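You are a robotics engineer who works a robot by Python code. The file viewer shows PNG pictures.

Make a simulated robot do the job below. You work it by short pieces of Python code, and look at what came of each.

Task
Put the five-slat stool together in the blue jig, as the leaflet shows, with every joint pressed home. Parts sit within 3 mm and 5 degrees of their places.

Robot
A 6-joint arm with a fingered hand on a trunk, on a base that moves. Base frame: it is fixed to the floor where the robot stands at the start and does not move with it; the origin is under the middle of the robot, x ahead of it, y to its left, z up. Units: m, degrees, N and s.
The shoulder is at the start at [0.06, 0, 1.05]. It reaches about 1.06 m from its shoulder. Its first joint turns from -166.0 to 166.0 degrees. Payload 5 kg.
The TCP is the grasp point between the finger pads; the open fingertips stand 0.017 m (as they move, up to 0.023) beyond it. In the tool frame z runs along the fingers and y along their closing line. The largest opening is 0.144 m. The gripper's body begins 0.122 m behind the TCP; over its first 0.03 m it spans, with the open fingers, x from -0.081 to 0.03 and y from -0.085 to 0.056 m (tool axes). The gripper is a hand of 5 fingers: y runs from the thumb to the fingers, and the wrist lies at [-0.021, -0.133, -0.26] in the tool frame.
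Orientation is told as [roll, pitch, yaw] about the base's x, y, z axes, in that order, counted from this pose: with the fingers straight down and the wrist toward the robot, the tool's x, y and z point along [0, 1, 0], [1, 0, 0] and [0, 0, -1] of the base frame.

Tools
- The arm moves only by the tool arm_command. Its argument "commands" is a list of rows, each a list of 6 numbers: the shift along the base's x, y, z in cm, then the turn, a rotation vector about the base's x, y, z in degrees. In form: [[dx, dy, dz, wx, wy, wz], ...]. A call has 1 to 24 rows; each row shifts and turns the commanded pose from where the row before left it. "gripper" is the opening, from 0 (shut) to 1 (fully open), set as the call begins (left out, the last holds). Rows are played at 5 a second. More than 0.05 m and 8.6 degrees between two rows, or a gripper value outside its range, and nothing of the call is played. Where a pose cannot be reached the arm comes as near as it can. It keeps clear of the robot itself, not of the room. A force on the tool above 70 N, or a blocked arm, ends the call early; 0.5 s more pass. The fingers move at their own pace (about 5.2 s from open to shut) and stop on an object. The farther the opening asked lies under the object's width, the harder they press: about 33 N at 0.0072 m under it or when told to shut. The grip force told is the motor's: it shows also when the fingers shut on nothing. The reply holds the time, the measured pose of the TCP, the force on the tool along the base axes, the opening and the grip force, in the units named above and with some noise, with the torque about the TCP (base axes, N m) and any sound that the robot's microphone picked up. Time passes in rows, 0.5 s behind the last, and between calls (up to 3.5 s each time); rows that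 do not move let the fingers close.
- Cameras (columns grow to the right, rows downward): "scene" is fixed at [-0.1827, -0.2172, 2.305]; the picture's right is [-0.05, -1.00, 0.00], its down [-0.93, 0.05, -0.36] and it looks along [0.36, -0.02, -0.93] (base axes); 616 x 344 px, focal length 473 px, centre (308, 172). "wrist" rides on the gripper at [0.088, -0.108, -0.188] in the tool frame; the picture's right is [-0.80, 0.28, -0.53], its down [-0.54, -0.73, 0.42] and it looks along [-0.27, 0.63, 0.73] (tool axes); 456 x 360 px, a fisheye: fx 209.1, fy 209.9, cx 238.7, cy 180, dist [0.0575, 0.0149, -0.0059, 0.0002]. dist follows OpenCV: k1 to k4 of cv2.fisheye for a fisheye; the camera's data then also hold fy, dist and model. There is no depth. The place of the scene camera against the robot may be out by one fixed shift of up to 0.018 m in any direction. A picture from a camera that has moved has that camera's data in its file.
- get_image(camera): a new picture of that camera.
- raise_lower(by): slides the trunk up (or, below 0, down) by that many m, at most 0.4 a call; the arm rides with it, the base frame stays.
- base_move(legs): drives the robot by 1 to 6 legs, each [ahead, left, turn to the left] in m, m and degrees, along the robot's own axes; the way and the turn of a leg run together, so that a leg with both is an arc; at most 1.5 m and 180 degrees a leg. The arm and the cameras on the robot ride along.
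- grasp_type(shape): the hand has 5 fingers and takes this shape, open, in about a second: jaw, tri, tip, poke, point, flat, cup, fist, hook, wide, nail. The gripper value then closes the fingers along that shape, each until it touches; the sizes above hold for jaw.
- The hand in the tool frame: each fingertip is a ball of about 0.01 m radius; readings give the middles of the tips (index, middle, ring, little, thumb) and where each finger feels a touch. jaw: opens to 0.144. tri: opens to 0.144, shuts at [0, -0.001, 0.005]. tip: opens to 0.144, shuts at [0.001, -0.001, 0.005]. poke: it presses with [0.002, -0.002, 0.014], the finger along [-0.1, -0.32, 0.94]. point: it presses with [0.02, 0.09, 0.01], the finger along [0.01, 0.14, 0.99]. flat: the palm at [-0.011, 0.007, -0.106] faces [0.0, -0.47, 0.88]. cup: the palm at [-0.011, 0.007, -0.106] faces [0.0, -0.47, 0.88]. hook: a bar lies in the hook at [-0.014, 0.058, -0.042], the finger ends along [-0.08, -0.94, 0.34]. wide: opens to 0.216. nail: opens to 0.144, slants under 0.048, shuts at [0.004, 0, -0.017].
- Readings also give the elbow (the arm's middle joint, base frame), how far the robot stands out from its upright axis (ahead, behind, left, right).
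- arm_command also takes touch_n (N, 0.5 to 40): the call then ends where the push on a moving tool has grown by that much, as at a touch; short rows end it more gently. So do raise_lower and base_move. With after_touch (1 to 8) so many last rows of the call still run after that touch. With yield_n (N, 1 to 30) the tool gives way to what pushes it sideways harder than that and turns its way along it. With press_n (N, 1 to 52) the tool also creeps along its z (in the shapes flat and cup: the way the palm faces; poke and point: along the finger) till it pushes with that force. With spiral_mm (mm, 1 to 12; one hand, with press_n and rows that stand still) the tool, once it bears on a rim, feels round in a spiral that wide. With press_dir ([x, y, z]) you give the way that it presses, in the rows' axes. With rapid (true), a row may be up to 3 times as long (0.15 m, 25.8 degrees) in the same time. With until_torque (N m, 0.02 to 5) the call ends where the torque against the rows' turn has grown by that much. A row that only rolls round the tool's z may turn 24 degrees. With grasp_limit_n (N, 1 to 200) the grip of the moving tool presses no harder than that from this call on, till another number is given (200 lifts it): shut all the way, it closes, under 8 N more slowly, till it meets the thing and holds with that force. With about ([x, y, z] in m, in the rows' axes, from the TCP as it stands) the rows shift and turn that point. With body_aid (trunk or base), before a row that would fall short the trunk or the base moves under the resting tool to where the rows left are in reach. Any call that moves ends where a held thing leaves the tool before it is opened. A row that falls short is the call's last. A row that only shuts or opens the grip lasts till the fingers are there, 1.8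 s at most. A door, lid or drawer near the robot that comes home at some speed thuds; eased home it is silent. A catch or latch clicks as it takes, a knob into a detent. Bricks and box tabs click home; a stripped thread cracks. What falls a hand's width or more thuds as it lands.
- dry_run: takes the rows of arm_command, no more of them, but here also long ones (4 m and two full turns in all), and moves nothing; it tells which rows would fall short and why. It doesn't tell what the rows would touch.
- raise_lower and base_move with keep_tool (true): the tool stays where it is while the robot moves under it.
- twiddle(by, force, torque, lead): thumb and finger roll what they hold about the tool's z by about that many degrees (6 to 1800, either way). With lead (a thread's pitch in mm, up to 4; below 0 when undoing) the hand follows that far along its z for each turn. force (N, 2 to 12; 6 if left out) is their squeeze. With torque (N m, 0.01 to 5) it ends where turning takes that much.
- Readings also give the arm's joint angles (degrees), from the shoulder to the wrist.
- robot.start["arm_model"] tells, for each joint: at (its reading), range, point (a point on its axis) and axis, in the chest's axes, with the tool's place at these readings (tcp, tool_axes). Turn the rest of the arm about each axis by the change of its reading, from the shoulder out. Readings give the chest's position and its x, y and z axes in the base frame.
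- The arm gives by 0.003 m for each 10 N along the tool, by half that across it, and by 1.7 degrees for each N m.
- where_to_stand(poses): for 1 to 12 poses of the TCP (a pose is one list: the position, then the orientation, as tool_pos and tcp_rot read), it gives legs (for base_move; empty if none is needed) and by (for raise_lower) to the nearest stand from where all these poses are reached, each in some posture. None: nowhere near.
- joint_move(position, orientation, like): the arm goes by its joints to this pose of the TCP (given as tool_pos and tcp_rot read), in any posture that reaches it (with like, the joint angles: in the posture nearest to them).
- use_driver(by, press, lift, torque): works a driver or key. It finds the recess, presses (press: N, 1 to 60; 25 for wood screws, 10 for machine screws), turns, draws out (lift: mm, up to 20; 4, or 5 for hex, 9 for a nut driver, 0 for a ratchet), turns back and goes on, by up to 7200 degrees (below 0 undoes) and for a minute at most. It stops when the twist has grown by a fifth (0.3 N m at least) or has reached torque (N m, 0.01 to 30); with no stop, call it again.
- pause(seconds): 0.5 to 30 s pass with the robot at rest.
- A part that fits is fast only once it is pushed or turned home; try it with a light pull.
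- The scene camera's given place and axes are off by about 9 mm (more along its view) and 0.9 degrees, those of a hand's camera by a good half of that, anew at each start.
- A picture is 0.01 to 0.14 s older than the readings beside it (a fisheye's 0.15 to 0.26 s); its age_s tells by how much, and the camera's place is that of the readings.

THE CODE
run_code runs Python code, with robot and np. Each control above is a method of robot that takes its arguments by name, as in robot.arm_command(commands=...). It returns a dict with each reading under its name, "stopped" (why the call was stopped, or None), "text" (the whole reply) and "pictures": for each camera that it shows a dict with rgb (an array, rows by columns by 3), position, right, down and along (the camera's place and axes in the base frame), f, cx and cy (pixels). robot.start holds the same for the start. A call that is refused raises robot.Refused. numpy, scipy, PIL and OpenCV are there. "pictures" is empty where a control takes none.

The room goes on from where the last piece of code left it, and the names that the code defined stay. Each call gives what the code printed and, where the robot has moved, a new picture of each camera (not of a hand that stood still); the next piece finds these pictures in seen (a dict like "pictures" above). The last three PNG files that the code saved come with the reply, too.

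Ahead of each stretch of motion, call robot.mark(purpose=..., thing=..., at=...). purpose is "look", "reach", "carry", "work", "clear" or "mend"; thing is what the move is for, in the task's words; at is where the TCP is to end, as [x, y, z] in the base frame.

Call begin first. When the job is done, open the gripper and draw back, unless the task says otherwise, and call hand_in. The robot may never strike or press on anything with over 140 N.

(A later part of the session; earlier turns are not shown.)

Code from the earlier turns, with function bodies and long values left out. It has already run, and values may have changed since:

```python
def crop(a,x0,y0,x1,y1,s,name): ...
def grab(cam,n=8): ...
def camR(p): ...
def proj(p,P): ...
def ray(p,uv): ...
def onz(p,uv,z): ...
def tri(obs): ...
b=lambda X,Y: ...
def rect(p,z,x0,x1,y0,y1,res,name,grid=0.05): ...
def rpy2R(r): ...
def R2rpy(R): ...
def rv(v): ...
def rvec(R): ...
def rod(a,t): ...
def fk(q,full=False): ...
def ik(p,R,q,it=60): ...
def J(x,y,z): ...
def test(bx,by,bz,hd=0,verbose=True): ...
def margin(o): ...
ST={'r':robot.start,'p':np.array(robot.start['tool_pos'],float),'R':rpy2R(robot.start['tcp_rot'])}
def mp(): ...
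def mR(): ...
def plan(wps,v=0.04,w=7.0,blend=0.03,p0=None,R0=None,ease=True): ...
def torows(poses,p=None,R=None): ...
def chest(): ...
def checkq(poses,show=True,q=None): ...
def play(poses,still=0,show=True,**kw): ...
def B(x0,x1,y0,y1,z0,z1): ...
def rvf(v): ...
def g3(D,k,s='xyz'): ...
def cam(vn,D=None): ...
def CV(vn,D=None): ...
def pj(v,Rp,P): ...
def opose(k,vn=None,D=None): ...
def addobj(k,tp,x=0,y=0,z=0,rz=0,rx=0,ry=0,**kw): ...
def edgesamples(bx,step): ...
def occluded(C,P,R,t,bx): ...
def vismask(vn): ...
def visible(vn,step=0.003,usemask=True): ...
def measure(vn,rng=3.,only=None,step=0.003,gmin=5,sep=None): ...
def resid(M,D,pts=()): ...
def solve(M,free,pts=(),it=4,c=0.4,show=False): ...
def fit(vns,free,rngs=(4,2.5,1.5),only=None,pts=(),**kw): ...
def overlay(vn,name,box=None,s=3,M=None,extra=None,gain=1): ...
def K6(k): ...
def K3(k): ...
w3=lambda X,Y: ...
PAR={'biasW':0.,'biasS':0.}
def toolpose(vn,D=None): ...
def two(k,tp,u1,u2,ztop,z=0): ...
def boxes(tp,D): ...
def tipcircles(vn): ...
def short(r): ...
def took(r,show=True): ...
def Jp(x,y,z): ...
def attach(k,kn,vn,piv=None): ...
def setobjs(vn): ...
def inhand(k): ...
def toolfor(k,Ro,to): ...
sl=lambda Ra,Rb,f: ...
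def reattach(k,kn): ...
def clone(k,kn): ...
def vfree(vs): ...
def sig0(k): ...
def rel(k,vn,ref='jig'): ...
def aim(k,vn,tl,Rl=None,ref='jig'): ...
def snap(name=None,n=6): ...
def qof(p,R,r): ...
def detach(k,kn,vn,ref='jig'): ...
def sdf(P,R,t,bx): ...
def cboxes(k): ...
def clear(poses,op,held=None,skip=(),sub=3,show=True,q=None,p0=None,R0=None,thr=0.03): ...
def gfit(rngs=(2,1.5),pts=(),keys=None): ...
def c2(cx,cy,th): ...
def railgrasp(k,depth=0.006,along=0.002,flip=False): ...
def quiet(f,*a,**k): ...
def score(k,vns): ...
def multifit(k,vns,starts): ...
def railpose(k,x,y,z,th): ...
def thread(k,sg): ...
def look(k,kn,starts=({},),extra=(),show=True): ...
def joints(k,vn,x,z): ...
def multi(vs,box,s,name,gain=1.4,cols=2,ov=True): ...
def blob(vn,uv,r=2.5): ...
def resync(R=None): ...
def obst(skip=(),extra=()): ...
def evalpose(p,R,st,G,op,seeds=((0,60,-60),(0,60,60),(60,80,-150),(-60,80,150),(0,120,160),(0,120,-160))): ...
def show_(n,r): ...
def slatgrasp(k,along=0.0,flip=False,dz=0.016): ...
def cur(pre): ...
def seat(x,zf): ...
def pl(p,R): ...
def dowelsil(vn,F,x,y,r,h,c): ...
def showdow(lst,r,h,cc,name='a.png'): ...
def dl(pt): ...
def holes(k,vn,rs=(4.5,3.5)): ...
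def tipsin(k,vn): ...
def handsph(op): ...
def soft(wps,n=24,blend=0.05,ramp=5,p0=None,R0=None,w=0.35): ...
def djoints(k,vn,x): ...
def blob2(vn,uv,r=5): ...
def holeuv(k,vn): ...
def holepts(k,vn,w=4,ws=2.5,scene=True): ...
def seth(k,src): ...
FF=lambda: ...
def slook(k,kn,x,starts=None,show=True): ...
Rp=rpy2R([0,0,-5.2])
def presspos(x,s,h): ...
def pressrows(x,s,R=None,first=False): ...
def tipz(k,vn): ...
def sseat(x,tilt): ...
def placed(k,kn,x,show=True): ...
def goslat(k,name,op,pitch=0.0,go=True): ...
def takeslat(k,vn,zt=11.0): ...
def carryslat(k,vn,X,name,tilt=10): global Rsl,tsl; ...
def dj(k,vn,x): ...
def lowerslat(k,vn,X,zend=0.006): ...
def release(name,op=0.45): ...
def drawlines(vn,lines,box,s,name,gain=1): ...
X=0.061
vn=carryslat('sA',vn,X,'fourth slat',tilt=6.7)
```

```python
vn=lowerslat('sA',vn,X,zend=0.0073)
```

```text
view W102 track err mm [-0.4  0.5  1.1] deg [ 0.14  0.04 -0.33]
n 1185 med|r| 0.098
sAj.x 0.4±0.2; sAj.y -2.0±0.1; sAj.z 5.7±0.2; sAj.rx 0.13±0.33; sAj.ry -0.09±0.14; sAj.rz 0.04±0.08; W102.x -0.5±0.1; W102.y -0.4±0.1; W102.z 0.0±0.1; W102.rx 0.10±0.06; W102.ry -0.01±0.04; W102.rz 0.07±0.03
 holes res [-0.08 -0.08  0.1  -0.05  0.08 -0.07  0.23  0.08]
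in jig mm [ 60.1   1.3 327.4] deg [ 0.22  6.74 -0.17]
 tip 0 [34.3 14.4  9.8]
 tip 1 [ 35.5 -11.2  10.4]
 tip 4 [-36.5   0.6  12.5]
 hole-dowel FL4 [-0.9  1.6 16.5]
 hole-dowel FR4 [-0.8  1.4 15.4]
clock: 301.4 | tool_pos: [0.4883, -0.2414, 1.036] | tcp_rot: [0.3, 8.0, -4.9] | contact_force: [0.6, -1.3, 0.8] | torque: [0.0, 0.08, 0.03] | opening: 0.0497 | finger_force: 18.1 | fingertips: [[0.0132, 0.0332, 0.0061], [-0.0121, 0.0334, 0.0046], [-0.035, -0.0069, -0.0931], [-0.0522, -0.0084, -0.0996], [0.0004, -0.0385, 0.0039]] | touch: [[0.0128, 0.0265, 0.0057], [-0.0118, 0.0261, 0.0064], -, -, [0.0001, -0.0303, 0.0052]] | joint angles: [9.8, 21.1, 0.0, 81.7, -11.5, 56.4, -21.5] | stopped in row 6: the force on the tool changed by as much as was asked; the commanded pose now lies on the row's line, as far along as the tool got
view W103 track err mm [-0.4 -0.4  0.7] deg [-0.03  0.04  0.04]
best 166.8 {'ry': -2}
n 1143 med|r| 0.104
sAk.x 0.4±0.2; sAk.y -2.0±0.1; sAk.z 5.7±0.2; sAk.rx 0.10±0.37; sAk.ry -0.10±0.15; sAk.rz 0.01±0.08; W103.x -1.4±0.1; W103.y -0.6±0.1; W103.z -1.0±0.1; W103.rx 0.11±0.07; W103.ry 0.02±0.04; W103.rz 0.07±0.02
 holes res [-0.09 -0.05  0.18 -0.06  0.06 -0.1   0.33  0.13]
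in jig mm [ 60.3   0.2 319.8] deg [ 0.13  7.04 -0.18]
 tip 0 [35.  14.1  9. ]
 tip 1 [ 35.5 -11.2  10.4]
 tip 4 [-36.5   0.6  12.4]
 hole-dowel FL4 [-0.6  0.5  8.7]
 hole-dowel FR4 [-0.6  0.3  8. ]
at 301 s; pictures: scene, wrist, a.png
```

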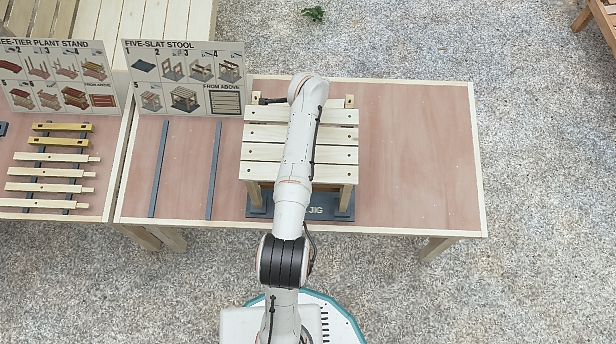

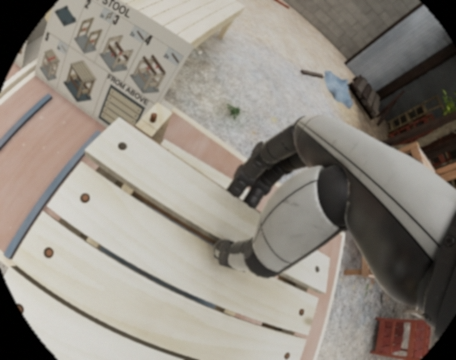

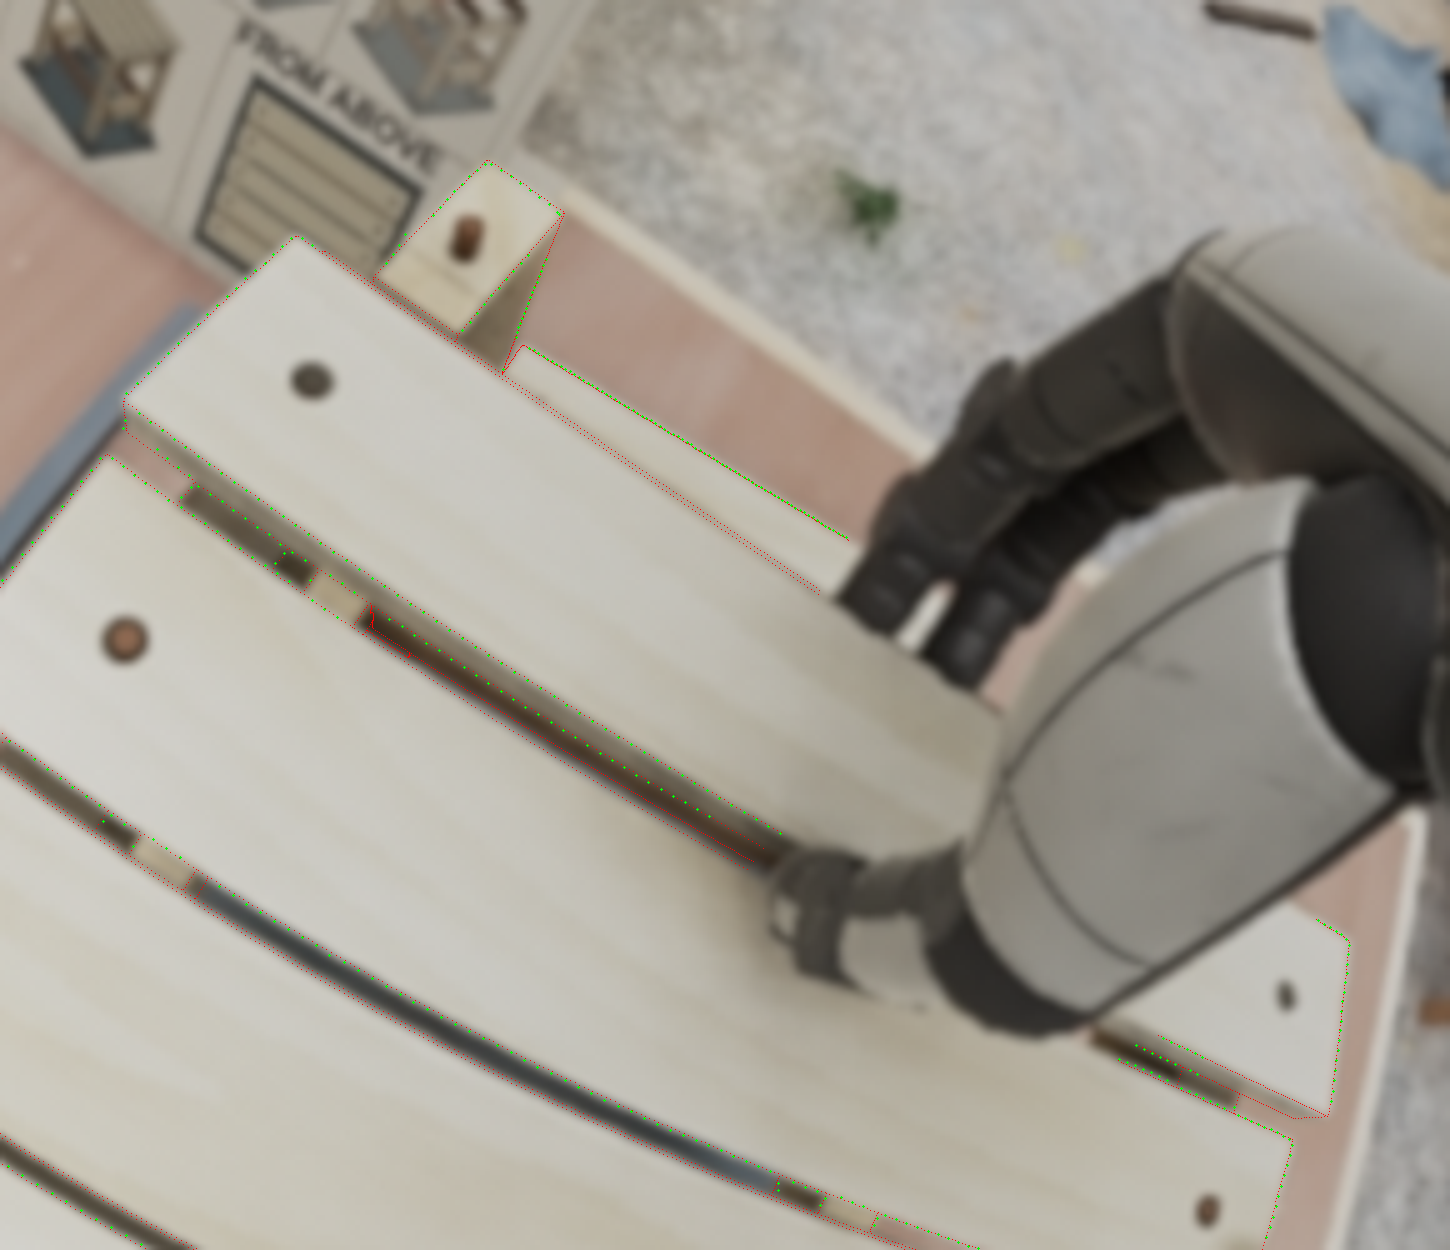

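```python
resync(mR())
r=release('fourth slat',0.43)
vn=placed('sAk','S4',X)
```

```text
cmd [ 0.4872 -0.2423  1.036 ] meas [ 0.4883 -0.2414  1.036 ]
clock: 303.6 | tool_pos: [0.4883, -0.2414, 1.0493] | tcp_rot: [0.3, 7.8, -4.7] | contact_force: [0.6, 1.0, -0.1] | torque: [0.02, -0.02, 0.0] | opening: 0.0621 | finger_force: 0.0 | fingertips: [[0.0125, 0.041, 0.0063], [-0.0122, 0.0412, 0.0058], [-0.0354, -0.0097, -0.0795], [-0.0519, -0.0121, -0.088], [0.0005, -0.0414, 0.0043]] | joint angles: [9.8, 20.8, 0.0, 80.3, -12.1, 58.2, -22.0]
view W104 track err mm [-0.1  0.7 -0. ] deg [-0.04 -0.13  0.11]
n 1033 med|r| 0.099
S4.x 60.5±0.2; S4.y 0.3±0.3; S4.z 311.7±0.4; S4.rx 0.10±0.22; S4.ry -0.34±0.58; S4.rz -0.17±0.10; W104.x -0.4±0.1; W104.y -0.6±0.1; W104.z -1.1±0.1; W104.rx 0.05±0.07; W104.ry -0.03±0.04; W104.rz 0.01±0.03
 hole-dowel FL4 [-0.4  0.5  0.5]
 hole-dowel FR4 [-0.3  0.4 -0. ]
at 304 s; pictures: scene, wrist, a.png
```

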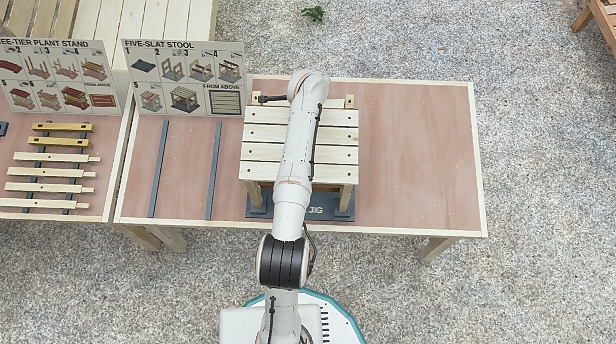

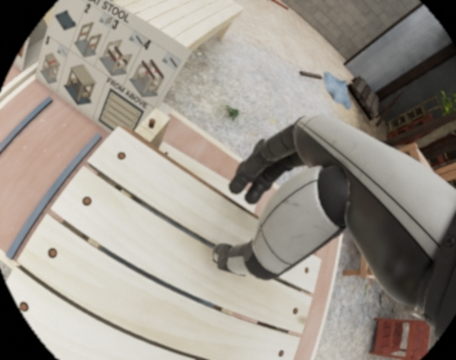

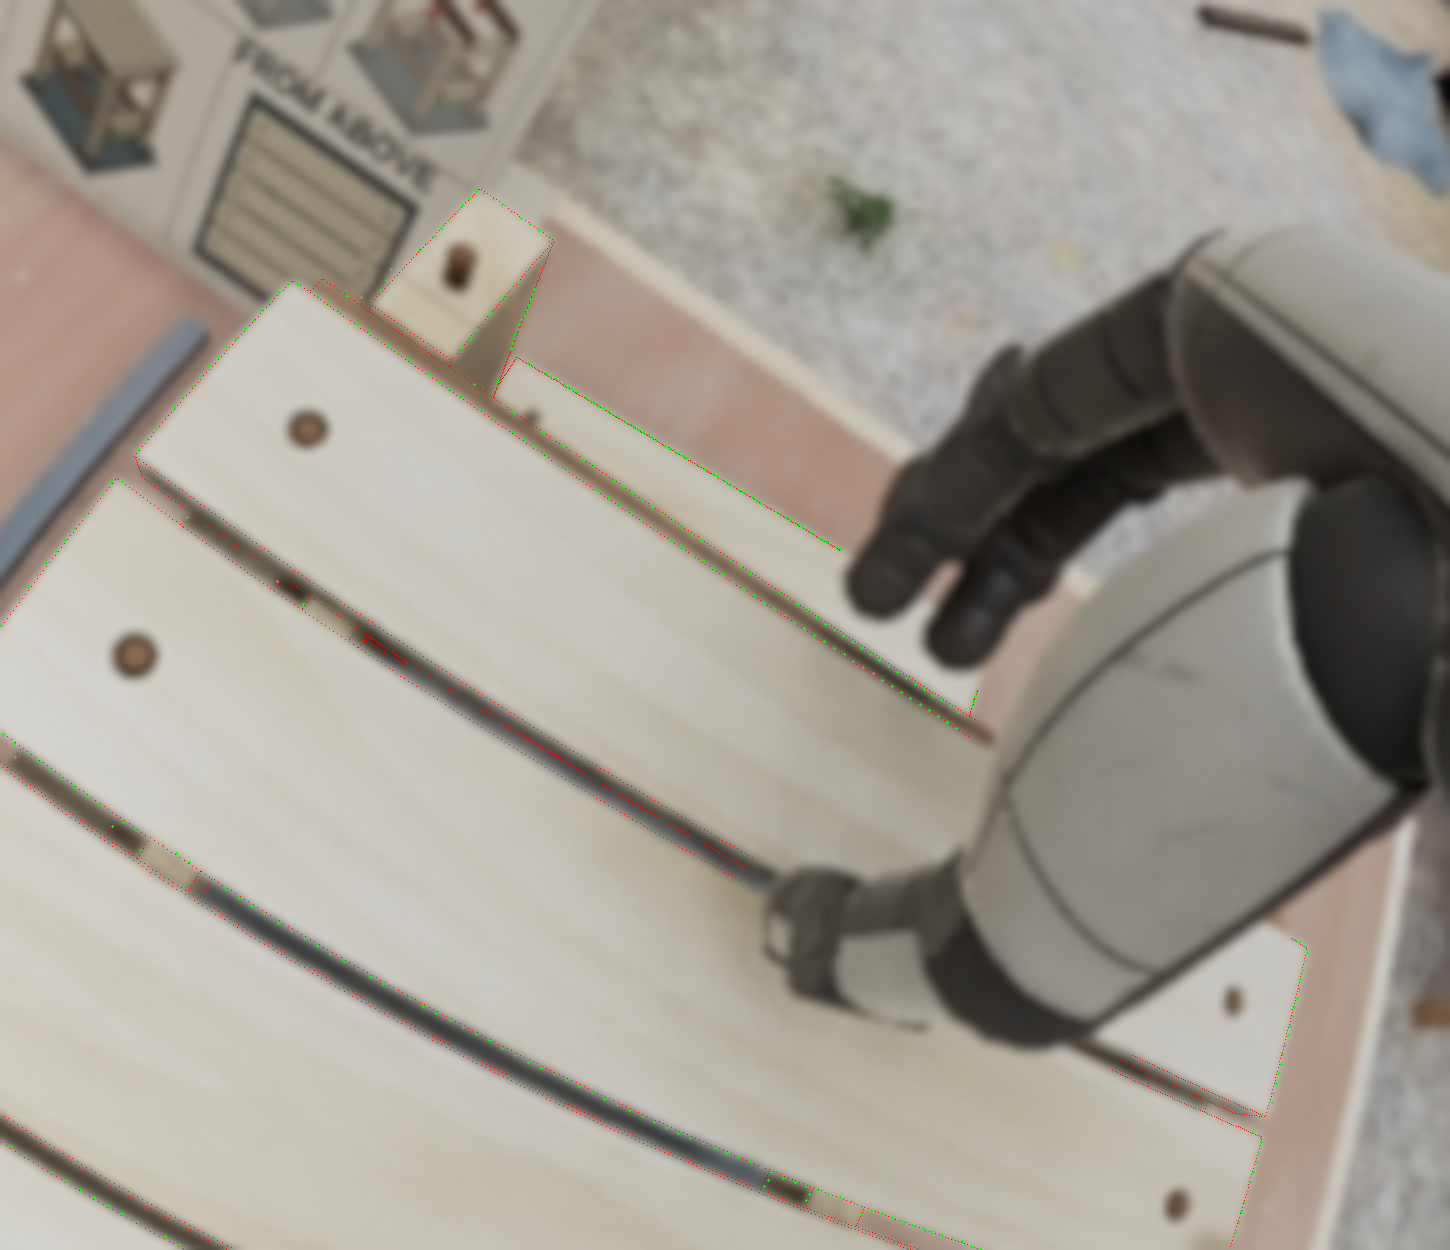

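```python
def hoprows(x,s,R):
    p0=ST['p'].copy();b=presspos(x,s,0)
    if np.linalg.norm((b-p0)[:2])>0.1: return pressrows(x,s,R)
    a=np.r_[p0[:2],b[2]]
    return [(a+(b-a)*f+[0,0,h],R) for f,h in((0,-0.008),(0,0.003),(0.08,0.012),(0.5,0.015),(0.92,0.012),(1,0.005),(1,0.001),(1,-0.003),(1,-0.009),(1,-0.016))]
NAMES={-2:'first',-1:'second',0:'third',1:'fourth',2:'fifth'};PR={}
def press(i,s,R,first=False):
    x=0.061*i
    robot.mark(purpose='work',thing='%s slat, joint over the %s dowel'%(NAMES[i],'left' if s>0 else 'right'),at=[float(v) for v in presspos(x,s,0)])
    if first:
        P=plan([(np.r_[ST['p'][:2]*0.93+0.07*presspos(x,s,0)[:2],presspos(x,s,0.018)[2]],sl(ST['R'],R,0.3)),(presspos(x,s,0.016),R),(presspos(x,s,0.004),R)],v=0.02,w=3,blend=0.008)
        P+=[(presspos(x,s,z),R) for z in(0.001,-0.003,-0.009,-0.016)]
        r=play(P,still=1,show=False,gripper=0.0)
    else: r=play(hoprows(x,s,R),still=1,show=False)
    PR[i,s]=(r['tool_pos'][2],r['contact_force']);print(i,s,r['clock'],r['tool_pos'],r['contact_force'],r['stopped'],[k for k in r if 'sound' in k or 'reach' in k])
    assert not r['stopped'] and 22<r['contact_force'][2]<48
press(1,-1,Rp,True)
for i,s in((0,-1),(-1,-1),(-2,1),(-1,1),(0,1),(1,1)): press(i,s,Rp)
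```

```text
1 -1 307.1 [0.4694, -0.387, 1.042] [-8.8, 3.1, 28.1] None []
0 -1 309.6 [0.412, -0.3823, 1.0403] [-1.1, -1.2, 28.2] None []
-1 -1 312.3 [0.3515, -0.376, 1.0403] [2.1, 1.8, 28.6] None []
-2 1 316.0 [0.3185, -0.0807, 1.0414] [-2.1, 0.2, 28.1] None []
-1 1 318.5 [0.3791, -0.0863, 1.041] [-1.0, -0.8, 27.7] None []
0 1 321.1 [0.44, -0.091, 1.041] [-2.0, 0.6, 24.6] None []
1 1 323.7 [0.5013, -0.0956, 1.0407] [-0.1, -0.3, 26.8] None []
at 324 s; pictures: scene, wrist
```

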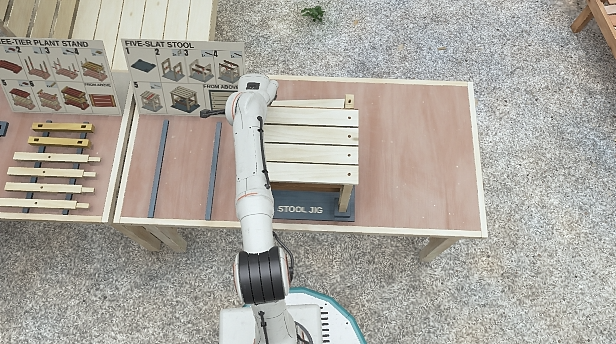

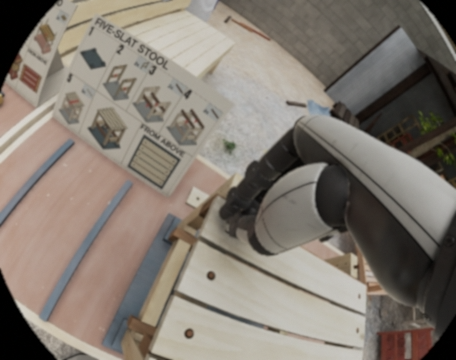

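```python
print(ST['r']['robot x, y, heading'],ST['r']['chest position'],ST['r']['trunk travel left (down, up)'],ST['r']['joint angles'])
pgD,RgD=slatgrasp('sD',-0.001,True,0.016);print(pgD,R2rpy(RgD))
pplace=(Jp(0.122,0,0.3114+0.008+0.016),rv([0,8,0])@rpy2R([0,0,175]))
G=obst(('sD',))
sd=((0,120,160),(0,120,140),(-20,130,150),(20,130,150))
for cz in(1.05,1.11,1.17):
  for bx in(0.0,0.03,0.06):
    for by in(-0.16,-0.26,-0.4):
        st=(bx,by,cz)
        show_(str(st),evalpose(pgD,RgD,st,G,0.066,sd))
print([ (j['range']) for j in robot.start['arm_model']['joints']] if 'joints' in robot.start['arm_model'] else robot.start['arm_model'])
```

```text
[-0.2347, -0.157, 0.2] [-0.2356, -0.1581, 1.0487] [-0.459, 0.131] [-5.3, 16.1, 0.0, 90.7, -21.0, 41.7, 5.9]
[ 0.688  -0.2694  0.7167] [  0.       0.     178.8852]
(0.0, -0.16, 1.05) None
(0.0, -0.26, 1.05) ([(-37, 'upper-S1'), (-37, 'upper-S2')], array([ -1.,  83.,  23., -56., 144., 125.]))
(0.0, -0.4, 1.05) None
(0.03, -0.16, 1.05) ([(1, 'upper-S1'), (11, 'upper-S2')], array([  7.,  73.,  43., -48., 127., 130.]))
(0.03, -0.26, 1.05) ([(5, 'upper-S1'), (13, 'upper-S2')], array([ -1.,  71.,  46., -42., 124., 138.]))
(0.03, -0.4, 1.05) ([(-10, 'upper-S1'), (-7, 'upper-FR4')], array([-11.,  76.,  37., -39., 130., 145.]))
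(0.06, -0.16, 1.05) ([(8, 'upper-S1'), (23, 'tips-jig')], array([  7.,  65.,  57., -43., 116., 136.]))
(0.06, -0.26, 1.05) ([(9, 'upper-S1'), (23, 'tips-jig')], array([ -1.,  64.,  59., -37., 115., 143.]))
(0.06, -0.4, 1.05) ([(1, 'upper-S1'), (8, 'upper-FR4')], array([-12.,  67.,  53., -32., 118., 151.]))
(0.0, -0.16, 1.11) None
(0.0, -0.26, 1.11) None
(0.0, -0.4, 1.11) None
(0.03, -0.16, 1.11) ([(23, 'tips-jig'), (30, 'forearm-S4')], array([  7.,  80.,  38., -46., 123., 132.]))
(0.03, -0.26, 1.11) ([(23, 'tips-jig'), (39, 'forearm-S4')], array([ -1.,  78.,  41., -40., 121., 140.]))
(0.03, -0.4, 1.11) ([(12, 'forearm-S4'), (21, 'forearm-S3')], array([-11.,  83.,  31., -38., 127., 146.]))
(0.06, -0.16, 1.11) ([(23, 'tips-jig'), (50, 'upper-S1')], array([  7.,  72.,  53., -40., 112., 138.]))
(0.06, -0.26, 1.11) ([(23, 'tips-jig'), (52, 'upper-S1')], array([ -1.,  71.,  55., -35., 110., 146.]))
(0.06, -0.4, 1.11) ([(23, 'tips-jig'), (44, 'upper-S1')], array([-12.,  74.,  49., -30., 114., 153.]))
(0.0, -0.16, 1.17) None
(0.0, -0.26, 1.17) None
(0.0, -0.4, 1.17) None
(0.03, -0.16, 1.17) ([(23, 'tips-jig'), (27, 'forearm-S4')], array([  7.,  90.,  27., -47., 124., 131.]))
(0.03, -0.26, 1.17) ([(23, 'tips-jig'), (41, 'forearm-S4')], array([ -1.,  87.,  32., -40., 120., 141.]))
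(0.03, -0.4, 1.17) None
(0.06, -0.16, 1.17) ([(23, 'tips-jig'), (80, 'forearm-S4')], array([  7.,  80.,  47., -39., 109., 140.]))
(0.06, -0.26, 1.17) ([(23, 'tips-jig'), (85, 'fingers-RLF2')], array([ -1.,  79.,  50., -33., 108., 147.]))
(0.06, -0.4, 1.17) ([(23, 'tips-jig'), (69, 'forearm-S4')], array([-12.,  83.,  42., -29., 112., 154.]))
{'at': [117.54, 20.91, 0.0, 100.61, 4.09, 95.31, -158.51], 'range': [[-164.0, 164.0], [-84.0, 118.0], [0.0, 0.0], [2.0, 147.0], [-164.0, 164.0], [-164.0, 164.0], [-172.0, 172.0]], 'point': [[0.0609, 0.0008, -0.1714], [0.061, 0.001, 0.0002], [0.0436, -0.0325, 0.0994], [-0.014, -0.1431, 0.3168], [-0.0752, -0.2605, 0.2817], [-0.1853, -0.4715, 0.1362], [-0.1432, -0.4716, 0.0802]], 'axis': [[-0.001, -0.0009, -1.0], [0.8867, -0.4623, -0.0004], [0.0, 0.0, 0.0], [0.8867, -0.4623, -0.0004], [-0.3946, -0.7563, -0.5218], [0.5536, -0.8062, -0.2086], [0.6008, -0.001, -0.7994]], 'slides': [False, False, False, False, False, False, False], 'tcp': [-0.0523, -0.4505, -0.1242], 'tool_axes': [[0.0005, 1.0, -0.0008], [1.0, -0.0005, -0.0013], [-0.0013, -0.0008, -1.0]]}
at 324 s; pictures: none, as the robot has not moved
```

```python
_chest=chest
def withchest(c,f,*a,**k):
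    global chest
    chest=lambda:(np.array(c,float),np.eye(3))
    try: return f(*a,**k)
    finally: chest=_chest
UP=0.10;DX,DY=0.285,-0.06
c1=np.array(ST['r']['chest position'])+[0,0,UP];c2=c1+[DX,DY,0]
pa=ST['p']+[0,0,UP]
Ry=lambda yaw,pit:rv([0,pit,0])@rpy2R([0,0,yaw])
wps=[(np.array([0.45,-0.19,1.125]),Ry(-65,0)),(np.array([0.40,-0.23,1.12]),Ry(-125,-8)),(np.array([0.375,-0.21,1.11]),Ry(-181,-15))]
PT=plan(wps,v=0.04,w=8.2,blend=0.06,p0=pa,R0=Rp);print(len(PT))
w,q=withchest(c1,clear,PT,0.066,p0=pa,R0=Rp)
pb=PT[-1][0]+[DX,DY,0];Rb=PT[-1][1]
wps=[(pgD+[0.015,0,0.30],Ry(-181,-12)),(pgD+[0.005,0,0.12],Ry(-181,0)),(pgD+[0,0,0.025],RgD)]
PD=plan(wps,v=0.035,w=5,blend=0.06,p0=pb,R0=Rb);print(len(PD))
w,q=withchest(c2,clear,PD+[(pgD,RgD)],0.066,p0=pb,R0=Rb,q=q,thr=0.08)
wps=[(pgD+[0.0,0,0.2],RgD),(pgD+[-0.04,0,0.35],Ry(177,0)),(pplace[0]+[0.01,0,0.04],pplace[1]),pplace]
PU=plan(wps,v=0.035,w=5,blend=0.04,p0=pgD,R0=RgD);print(len(PU))
w,q=withchest(c2,clear,PU,0.052,p0=pgD,R0=RgD,q=q,thr=0.08,skip=('sD',))
```

```text
24
0 [0.061 0.139 0.424] [ -6.  16.  92. -25.  42.  12.] dq6  tips-S3 83
1 [0.056 0.128 0.424] [ -6.  15.  93. -33.  45.  23.] dq11  tips-S4 83
2 [0.051 0.115 0.424] [ -7.  15.  94. -40.  48.  34.] dq10  tips-S4 83
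3 [0.046 0.103 0.424] [ -8.  15.  94. -46.  53.  43.] dq8  tips-S4 83
4 [0.04  0.09  0.424] [ -8.  16.  93. -51.  59.  50.] dq7  tips-S4 83
5 [0.035 0.077 0.424] [ -8.  16.  92. -55.  65.  56.] dq5  tips-S4 83
6 [0.03  0.065 0.424] [ -8.  17.  91. -58.  71.  61.] dq6  tips-S4 83
7 [0.024 0.054 0.424] [ -8.  18.  89. -61.  76.  65.] dq5  tips-S4 83
8 [0.018 0.045 0.424] [ -8.  19.  88. -62.  82.  69.] dq5  tips-S3 82
9 [0.012 0.039 0.423] [ -8.  20.  87. -64.  87.  74.] dq5  tips-S3 81
10 [0.006 0.033 0.422] [ -8.  21.  85. -65.  92.  78.] dq5  tips-S3 80
11 [0.    0.028 0.422] [ -8.  22.  84. -65.  97.  82.] dq4  tips-S3 79
12 [-0.006  0.022  0.421] [ -7.  24.  82. -66. 102.  86.] dq4  tips-S3 78
13 [-0.012  0.016  0.42 ] [ -6.  25.  81. -66. 106.  90.] dq4  tips-S2 76
14 [-0.018  0.011  0.42 ] [ -6.  25.  79. -66. 111.  94.] dq4  tips-S2 75
15 [-0.023  0.008  0.419] [ -5.  26.  77. -65. 115.  97.] dq4  tips-S2 73
16 [-0.027  0.008  0.418] [ -4.  28.  76. -64. 119. 101.] dq3  tips-S2 70
17 [-0.031  0.011  0.416] [ -3.  28.  74. -62. 122. 105.] dq4  tips-S2 68
18 [-0.035  0.013  0.415] [ -2.  29.  73. -60. 124. 110.] dq4  tips-S2 65
19 [-0.039  0.016  0.413] [ -0.  29.  72. -57. 126. 115.] dq5  tips-S2 63
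20 [-0.042  0.018  0.412] [  1.  29.  72. -53. 127. 121.] dq5  tips-S2 61
21 [-0.046  0.021  0.411] [  2.  29.  72. -49. 126. 127.] dq6  tips-S1 59
22 [-0.048  0.022  0.41 ] [  3.  29.  73. -46. 125. 132.] dq4  tips-S1 57
23 [-0.05   0.023  0.409] [  3.  28.  73. -44. 125. 134.] dq2  tips-S1 57
13
0 [ 0.246 -0.01   0.396] [  3.  30.  73. -44. 124. 135.] dq1  tips-RUF 104
1 [ 0.258 -0.009  0.368] [  3.  34.  71. -43. 122. 136.] dq3  tips-RUF 98
2 [ 0.27  -0.008  0.338] [  3.  38.  68. -42. 121. 137.] dq4  fingers-RUF 93
3 [ 0.278 -0.007  0.306] [  3.  43.  66. -42. 120. 137.] dq4  fingers-RUF 87
4 [ 0.279 -0.007  0.273] [  3.  47.  64. -41. 119. 138.] dq3  fingers-RUF 85
5 [ 0.278 -0.007  0.24 ] [  3.  51.  63. -41. 119. 138.] dq3  fingers-RUF 85
6 [ 0.276 -0.007  0.207] [  3.  55.  61. -41. 119. 138.] dq4  fingers-RUF 85
7 [ 0.274 -0.007  0.174] [  3.  60.  58. -42. 120. 138.] dq4  fingers-FL4 88
8 [ 0.273 -0.007  0.14 ] [  3.  64.  55. -42. 120. 138.] dq4  fingers-FL4 89
9 [ 0.271 -0.008  0.107] [  3.  68.  53. -41. 118. 139.] dq3  tips-sD 78
10 [ 0.269 -0.008  0.074] [  3.  71.  51. -39. 115. 140.] dq3  tips-sD 46 tips-table 57 tips-jig 65
11 [ 0.268 -0.008  0.052] [  3.  74.  50. -38. 114. 141.] dq2  tips-sD 26 tips-table 35 tips-jig 49
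12 [ 0.267 -0.008  0.041] [  3.  75.  49. -38. 113. 142.] dq1  tips-sD 16 tips-table 24 tips-jig 41 upper-S1 77
13 [ 0.267 -0.008  0.016] [  3.  78.  47. -37. 112. 142.] dq3  tips-table -1 tips-sD 5 tips-jig 23 forearm-S4 66
16
0 [ 0.267 -0.008  0.031] [  3.  76.  49. -38. 113. 142.] dq2  tips-table 4 tips-jig 31 forearm-S4 70 upper-S1 71
1 [ 0.267 -0.008  0.062] [  3.  72.  51. -39. 114. 141.] dq3  tips-table 25 tips-jig 45 upper-S1 77
2 [ 0.267 -0.008  0.097] [  3.  68.  54. -40. 117. 140.] dq3  tips-table 57 tips-jig 69
3 [ 0.267 -0.008  0.131] [  3.  65.  55. -42. 120. 138.] dq3  fingers-RLF2 85
4 [ 0.267 -0.008  0.166] [  3.  62.  56. -44. 124. 136.] dq3  fingers-FL4 87
5 [ 0.267 -0.008  0.2  ] [  3.  59.  56. -46. 128. 133.] dq4  fingers-RUF 84
6 [ 0.262 -0.008  0.234] [  3.  55.  57. -49. 131. 131.] dq3  fingers-RUF 79
7 [ 0.254 -0.009  0.267] [  3.  52.  59. -51. 135. 129.] dq3  fingers-RUF 71
8 [ 0.245 -0.01   0.3  ] [  3.  48.  61. -53. 139. 126.] dq3  fingers-RUF 69 fingers-S4 77
9 [ 0.236 -0.011  0.333] [  3.  45.  62. -57. 143. 123.] dq4  fingers-RUF 73 fingers-S4 78
10 [ 0.221 -0.01   0.36 ] [  3.  41.  64. -60. 148. 120.] dq4  tips-RUF 75 tips-S4 79
11 [ 0.192 -0.007  0.369] [  3.  38.  69. -60. 149. 120.] dq5  tips-S4 66 tips-RUF 67
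12 [ 0.159 -0.003  0.372] [  2.  34.  76. -60. 149. 121.] dq6  tips-S4 46 tips-RUF 51
13 [0.134 0.    0.363] [  2.  32.  81. -57. 145. 125.] dq5  tips-S4 28 tips-RUF 40 tips-S3 68
14 [0.125 0.    0.346] [  2.  32.  84. -53. 140. 129.] dq5  tips-S4 9 tips-RUF 23 tips-S3 50
15 [ 0.122 -0.     0.335] [  2.  32.  85. -51. 138. 131.] dq2  tips-S4 -1 tips-RUF 12 tips-S3 41
at 324 s; pictures: none, as the robot has not moved
```

```python
robot.mark(purpose='reach',thing='fifth slat',at=[float(x) for x in pgD])
r=took(robot.raise_lower(by=UP));print(r['chest position']);resync(Rp)
wps=[(np.array([0.45,-0.19,1.125]),Ry(-65,0)),(np.array([0.40,-0.23,1.12]),Ry(-125,-8)),(np.array([0.375,-0.21,1.11]),Ry(-181,-15))]
PT=plan(wps,v=0.04,w=8.2,blend=0.06);w,q=clear(PT,0.066,show=False)
t_=robot.dry_run(commands=torows(PT))['text'];print(w,t_[:200]);assert t_.startswith('every') and w>0.04
r=play(PT,gripper=0.46)
vn=snap();M=fit([vn,'S'+vn],K6(vn),(4,2.5,1.5));overlay(vn,'a.png',(0,0,456,360),3,M,gain=1.2)
```

```text
clock: 325.4 | tool_pos: [0.4985, -0.0985, 1.1251] | tcp_rot: [-0.1, 0.0, -5.0] | contact_force: [0.0, -0.7, 0.9] | torque: [-0.03, -0.01, -0.02] | opening: 0.0002 | finger_force: 2.6 | fingertips: [[0.0137, 0.0057, 0.0049], [-0.0126, 0.0064, 0.0052], [-0.0352, -0.0069, -0.0893], [-0.0525, -0.01, -0.0977], [-0.0002, -0.0096, 0.0027]] | joint angles: [-5.4, 16.7, 0.0, 91.7, -21.4, 41.0, 6.6]
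[-0.2343, -0.1592, 1.1494]
cmd [ 0.499  -0.0988  1.1248] meas [ 0.4985 -0.0985  1.1251]
0.05680971378092809 every row is in reach
fingertips at the last pose, as now bent (base frame): [[0.37, -0.223, 1.103], [0.371, -0.197, 1.103], [0.36, -0.175, 1.197], [0.361, -0.158, 1.206], [0.385, -0.21, 1.109]]
clock: 330.8 | tool_pos: [0.3754, -0.2102, 1.1091] | tcp_rot: [-0.1, 14.6, 179.3] | contact_force: [-0.8, 0.6, -0.4] | torque: [0.04, 0.0, 0.04] | opening: 0.0661 | finger_force: 0.0 | fingertips: [[0.0129, 0.0427, 0.0048], [-0.0133, 0.0431, 0.0059], [-0.0351, -0.0093, -0.0782], [-0.0517, -0.0125, -0.0873], [0.0013, -0.0451, 0.0035]] | joint angles: [2.9, 28.6, 0.0, 73.2, -44.5, 125.0, 134.0]
view W105 track err mm [ 1.5  0.1 -0.7] deg [-0.14  0.32  0.28]
n 1251 med|r| 0.111
W105.x -2.1±0.1; W105.y -0.0±0.2; W105.z -0.5±0.2; W105.rx 0.04±0.06; W105.ry -0.11±0.03; W105.rz -0.14±0.02
at 331 s; pictures: scene, wrist, a.png
```

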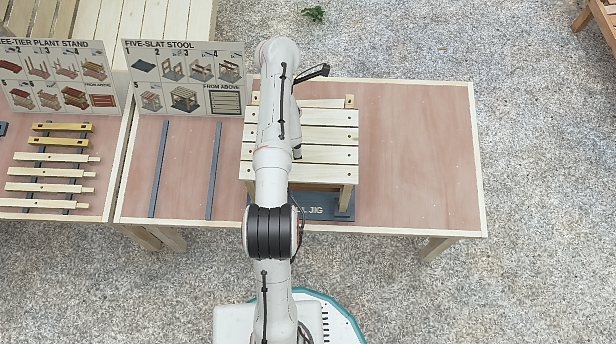

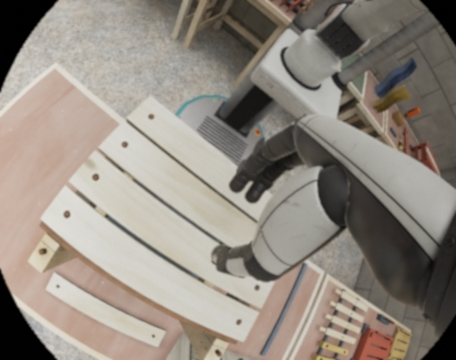

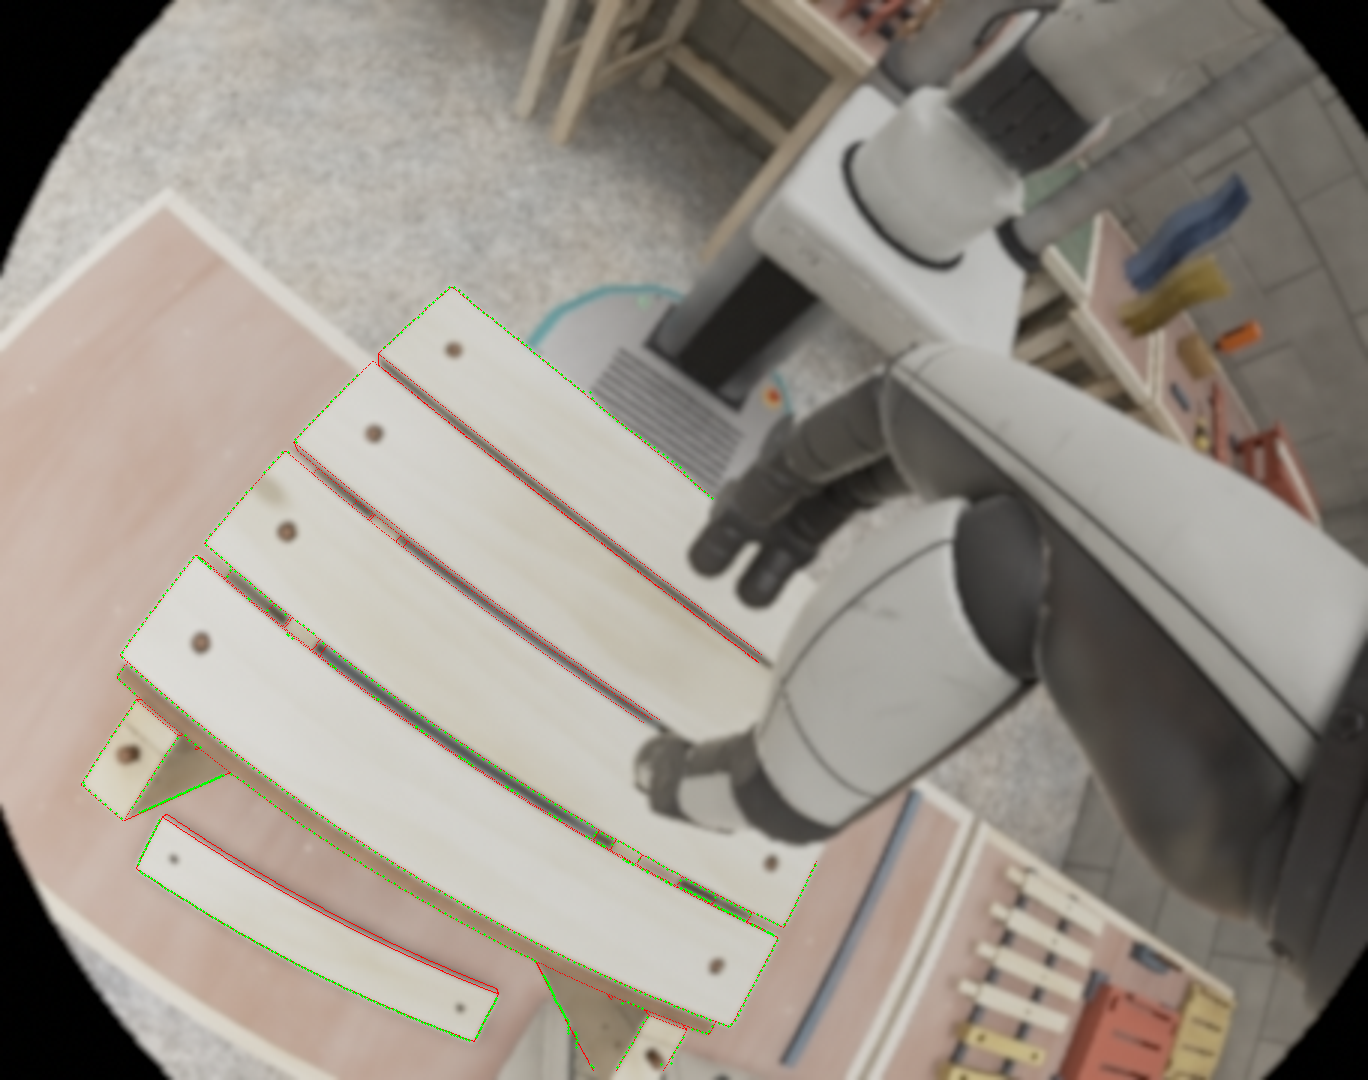

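```python
Rb=ST['R'].copy()
r=took(robot.base_move(legs=[[DX,DY,0]]));print(r['robot x, y, heading'],r['chest position']);resync(mR())
vn=snap();M=fit([vn,'S'+vn],K6(vn),(4,2.5,1.5))
wps=[(pgD+[0.015,0,0.30],Ry(-181,-12)),(pgD+[0.005,0,0.12],Ry(-181,0)),(pgD+[0,0,0.022],rv([0,0,0.8])@RgD)]
PD=plan(wps,v=0.035,w=5,blend=0.06);w,q=clear(PD,0.066,thr=0.08)
print(robot.dry_run(commands=torows(PD+[(pgD-[0,0,0.005],RgD)]))['text'])
```

```text
clock: 332.8 | tool_pos: [0.6601, -0.2722, 1.1105] | tcp_rot: [-0.3, 14.9, 179.2] | contact_force: [-1.5, -0.9, 0.6] | torque: [0.03, 0.02, -0.01] | opening: 0.0661 | finger_force: 0.0 | fingertips: [[0.0129, 0.0427, 0.0048], [-0.0133, 0.0431, 0.0059], [-0.0351, -0.0093, -0.0782], [-0.0517, -0.0125, -0.0873], [0.0013, -0.0451, 0.0035]] | joint angles: [2.9, 28.4, 0.0, 73.4, -44.6, 125.1, 133.8]
[0.0546, -0.2227, -0.2] [0.0531, -0.22, 1.1503]
cmd [ 0.6628 -0.2726  1.1096] meas [ 0.6601 -0.2722  1.1105]
view W106 track err mm [-0.9  0.8  1.8] deg [-0.01  0.05 -0.05]
n 1504 med|r| 0.116
W106.x 0.2±0.3; W106.y -0.8±0.3; W106.z -1.3±0.3; W106.rx 0.02±0.06; W106.ry 0.08±0.04; W106.rz 0.03±0.06
0 [ 0.248 -0.012  0.395] [  3.  30.  73. -43. 123. 135.] dq1  tips-RUF 106
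1 [ 0.26  -0.01   0.367] [  3.  34.  71. -42. 122. 136.] dq3  fingers-RUF 99
2 [ 0.272 -0.008  0.336] [  3.  38.  69. -42. 120. 137.] dq4  fingers-RUF 93
3 [ 0.278 -0.007  0.304] [  3.  42.  67. -41. 119. 138.] dq4  fingers-RUF 87
4 [ 0.279 -0.007  0.271] [  3.  46.  66. -41. 118. 138.] dq3  fingers-RUF 85
5 [ 0.278 -0.007  0.238] [  3.  50.  64. -40. 118. 139.] dq4  fingers-RUF 85
6 [ 0.276 -0.007  0.205] [  2.  55.  62. -41. 118. 139.] dq4  fingers-RUF 85
7 [ 0.274 -0.007  0.171] [  2.  59.  59. -41. 119. 138.] dq4  fingers-FL4 88
8 [ 0.272 -0.007  0.138] [  2.  64.  56. -41. 118. 139.] dq4  fingers-FL4 89
9 [ 0.271 -0.008  0.104] [  2.  67.  54. -40. 117. 140.] dq3  tips-sD 76
10 [ 0.269 -0.008  0.071] [  2.  71.  53. -39. 114. 141.] dq3  tips-sD 43 tips-table 54 tips-jig 63
11 [ 0.268 -0.008  0.049] [  2.  73.  52. -38. 112. 142.] dq2  tips-sD 23 tips-table 32 tips-jig 46
12 [ 0.267 -0.008  0.038] [  2.  75.  51. -37. 111. 142.] dq1  tips-sD 14 tips-table 21 tips-jig 38 upper-S1 79
every row is in reach
fingertips at the last pose, as now bent (base frame): [[0.645, -0.282, 0.707], [0.645, -0.256, 0.706], [0.699, -0.235, 0.79], [0.701, -0.218, 0.8], [0.733, -0.271, 0.708]]
at 333 s; pictures: scene, wrist
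```

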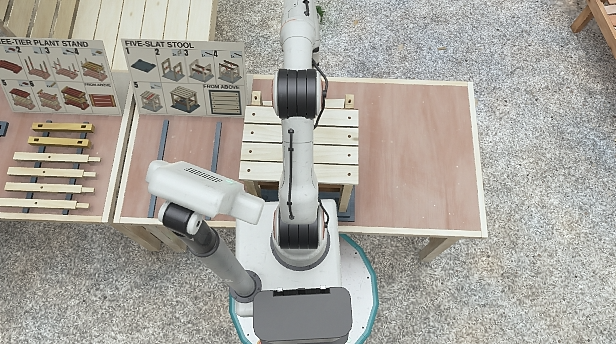

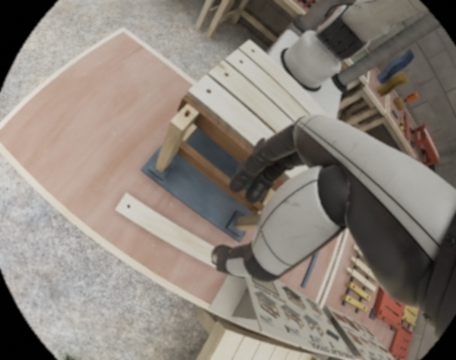

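```python
r=play(PD);print(r['chest position'],r['elbow'])
# the last slat, named from the turned hand's side
R_,t_=opose('sD');clone('sD','sD2');PAR['sD2.rz']+=180
vn=snap();quiet(fit,[vn,'S'+vn],K6(vn),(4,2.5,1.5));pts=holepts('sD2',vn,scene=False)
M=fit([vn,'S'+vn],K3('sD2')+K6(vn),(2.5,1.5),pts=pts);tipsin('sD2',vn)
overlay(vn,'a.png',(0,0,456,360),3,M,gain=1.2)
```

```text
clock: 335.9 | tool_pos: [0.6877, -0.2681, 0.7396] | tcp_rot: [-0.1, -0.2, 179.4] | contact_force: [0.6, -0.5, -0.4] | torque: [0.0, 0.01, -0.03] | opening: 0.0661 | finger_force: 0.1 | fingertips: [[0.0129, 0.0427, 0.0048], [-0.0133, 0.0431, 0.0059], [-0.0351, -0.0093, -0.0782], [-0.0517, -0.0125, -0.0873], [0.0013, -0.0451, 0.0035]] | joint angles: [2.2, 74.7, 0.0, 50.6, -37.7, 112.1, 141.8]
[0.0542, -0.2203, 1.1508] [0.4631, -0.2354, 1.2056]
view W107 track err mm [0.3 1.3 1.1] deg [ 0.12  0.19 -0.3 ]
n 1349 med|r| 0.119
sD2.x 688.5±0.1; sD2.y -268.7±0.2; sD2.rz 178.88±0.06; W107.x -1.3±0.1; W107.y -1.5±0.2; W107.z -0.7±0.2; W107.rx -0.03±0.05; W107.ry 0.07±0.05; W107.rz 0.09±0.05
 tip 0 [44.  14.3 33.8]
 tip 1 [ 44.7 -11.9  32.7]
 tip 4 [-43.7   1.8  34.7]
at 336 s; pictures: scene, wrist, a.png
```

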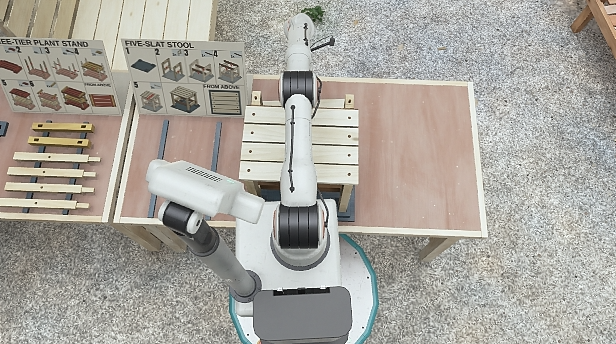

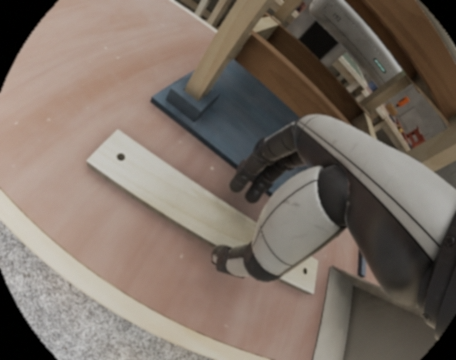

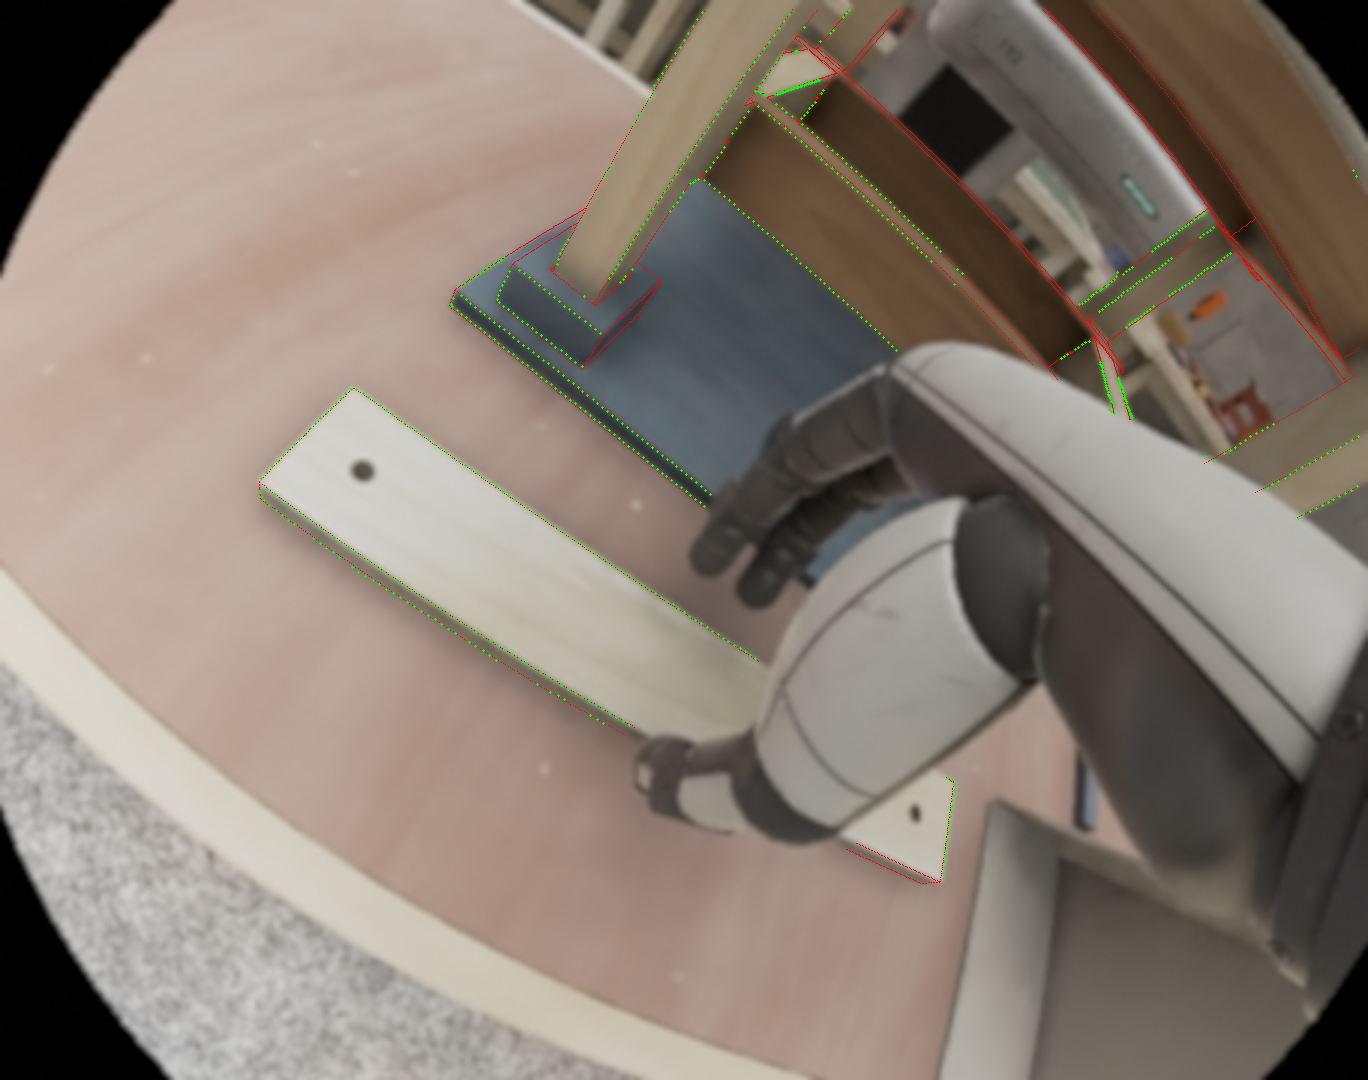

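```python
Rg=ST['R']@np.eye(3);Rs_,_=opose('sD2');Rg=rv(0.6*Rs_[:,1])@ST['R']
P=plan([(ST['p']+[0,0,-0.0255],Rg)],v=0.005)
r=play(P,still=2)
vn=snap();pts=holepts('sD2',vn,scene=False);quiet(fit,[vn,'S'+vn],K6(vn),(2.5,1.5),pts=pts);tipsin('sD2',vn)
```

```text
clock: 337.8 | tool_pos: [0.6871, -0.268, 0.7176] | tcp_rot: [-0.1, -0.1, 179.4] | contact_force: [-1.8, 0.7, 7.9] | mean force: [-0.71, 0.83, 7.06] | torque: [-0.04, -0.06, 0.0] | opening: 0.0669 | finger_force: 0.0 | fingertips: [[0.0126, 0.0434, 0.0056], [-0.0128, 0.0434, 0.0055], [-0.0351, -0.0093, -0.0782], [-0.0517, -0.0125, -0.0873], [-0.0002, -0.0443, 0.0044]] | touch: [[0.0174, 0.0455, 0.0174], [-0.0175, 0.0405, 0.0175], -, -, [0.0064, -0.0506, 0.0168]] | joint angles: [2.3, 77.6, 0.0, 48.5, -36.9, 110.8, 142.5]
view W108 track err mm [0.3 0.4 4.1] deg [ 0.12  0.66 -0.31]
 tip 0 [44.6 13.8 10.5]
 tip 1 [ 44.9 -11.6  10.7]
 tip 4 [-42.9   0.2  11.7]
at 338 s; pictures: scene, wrist
```

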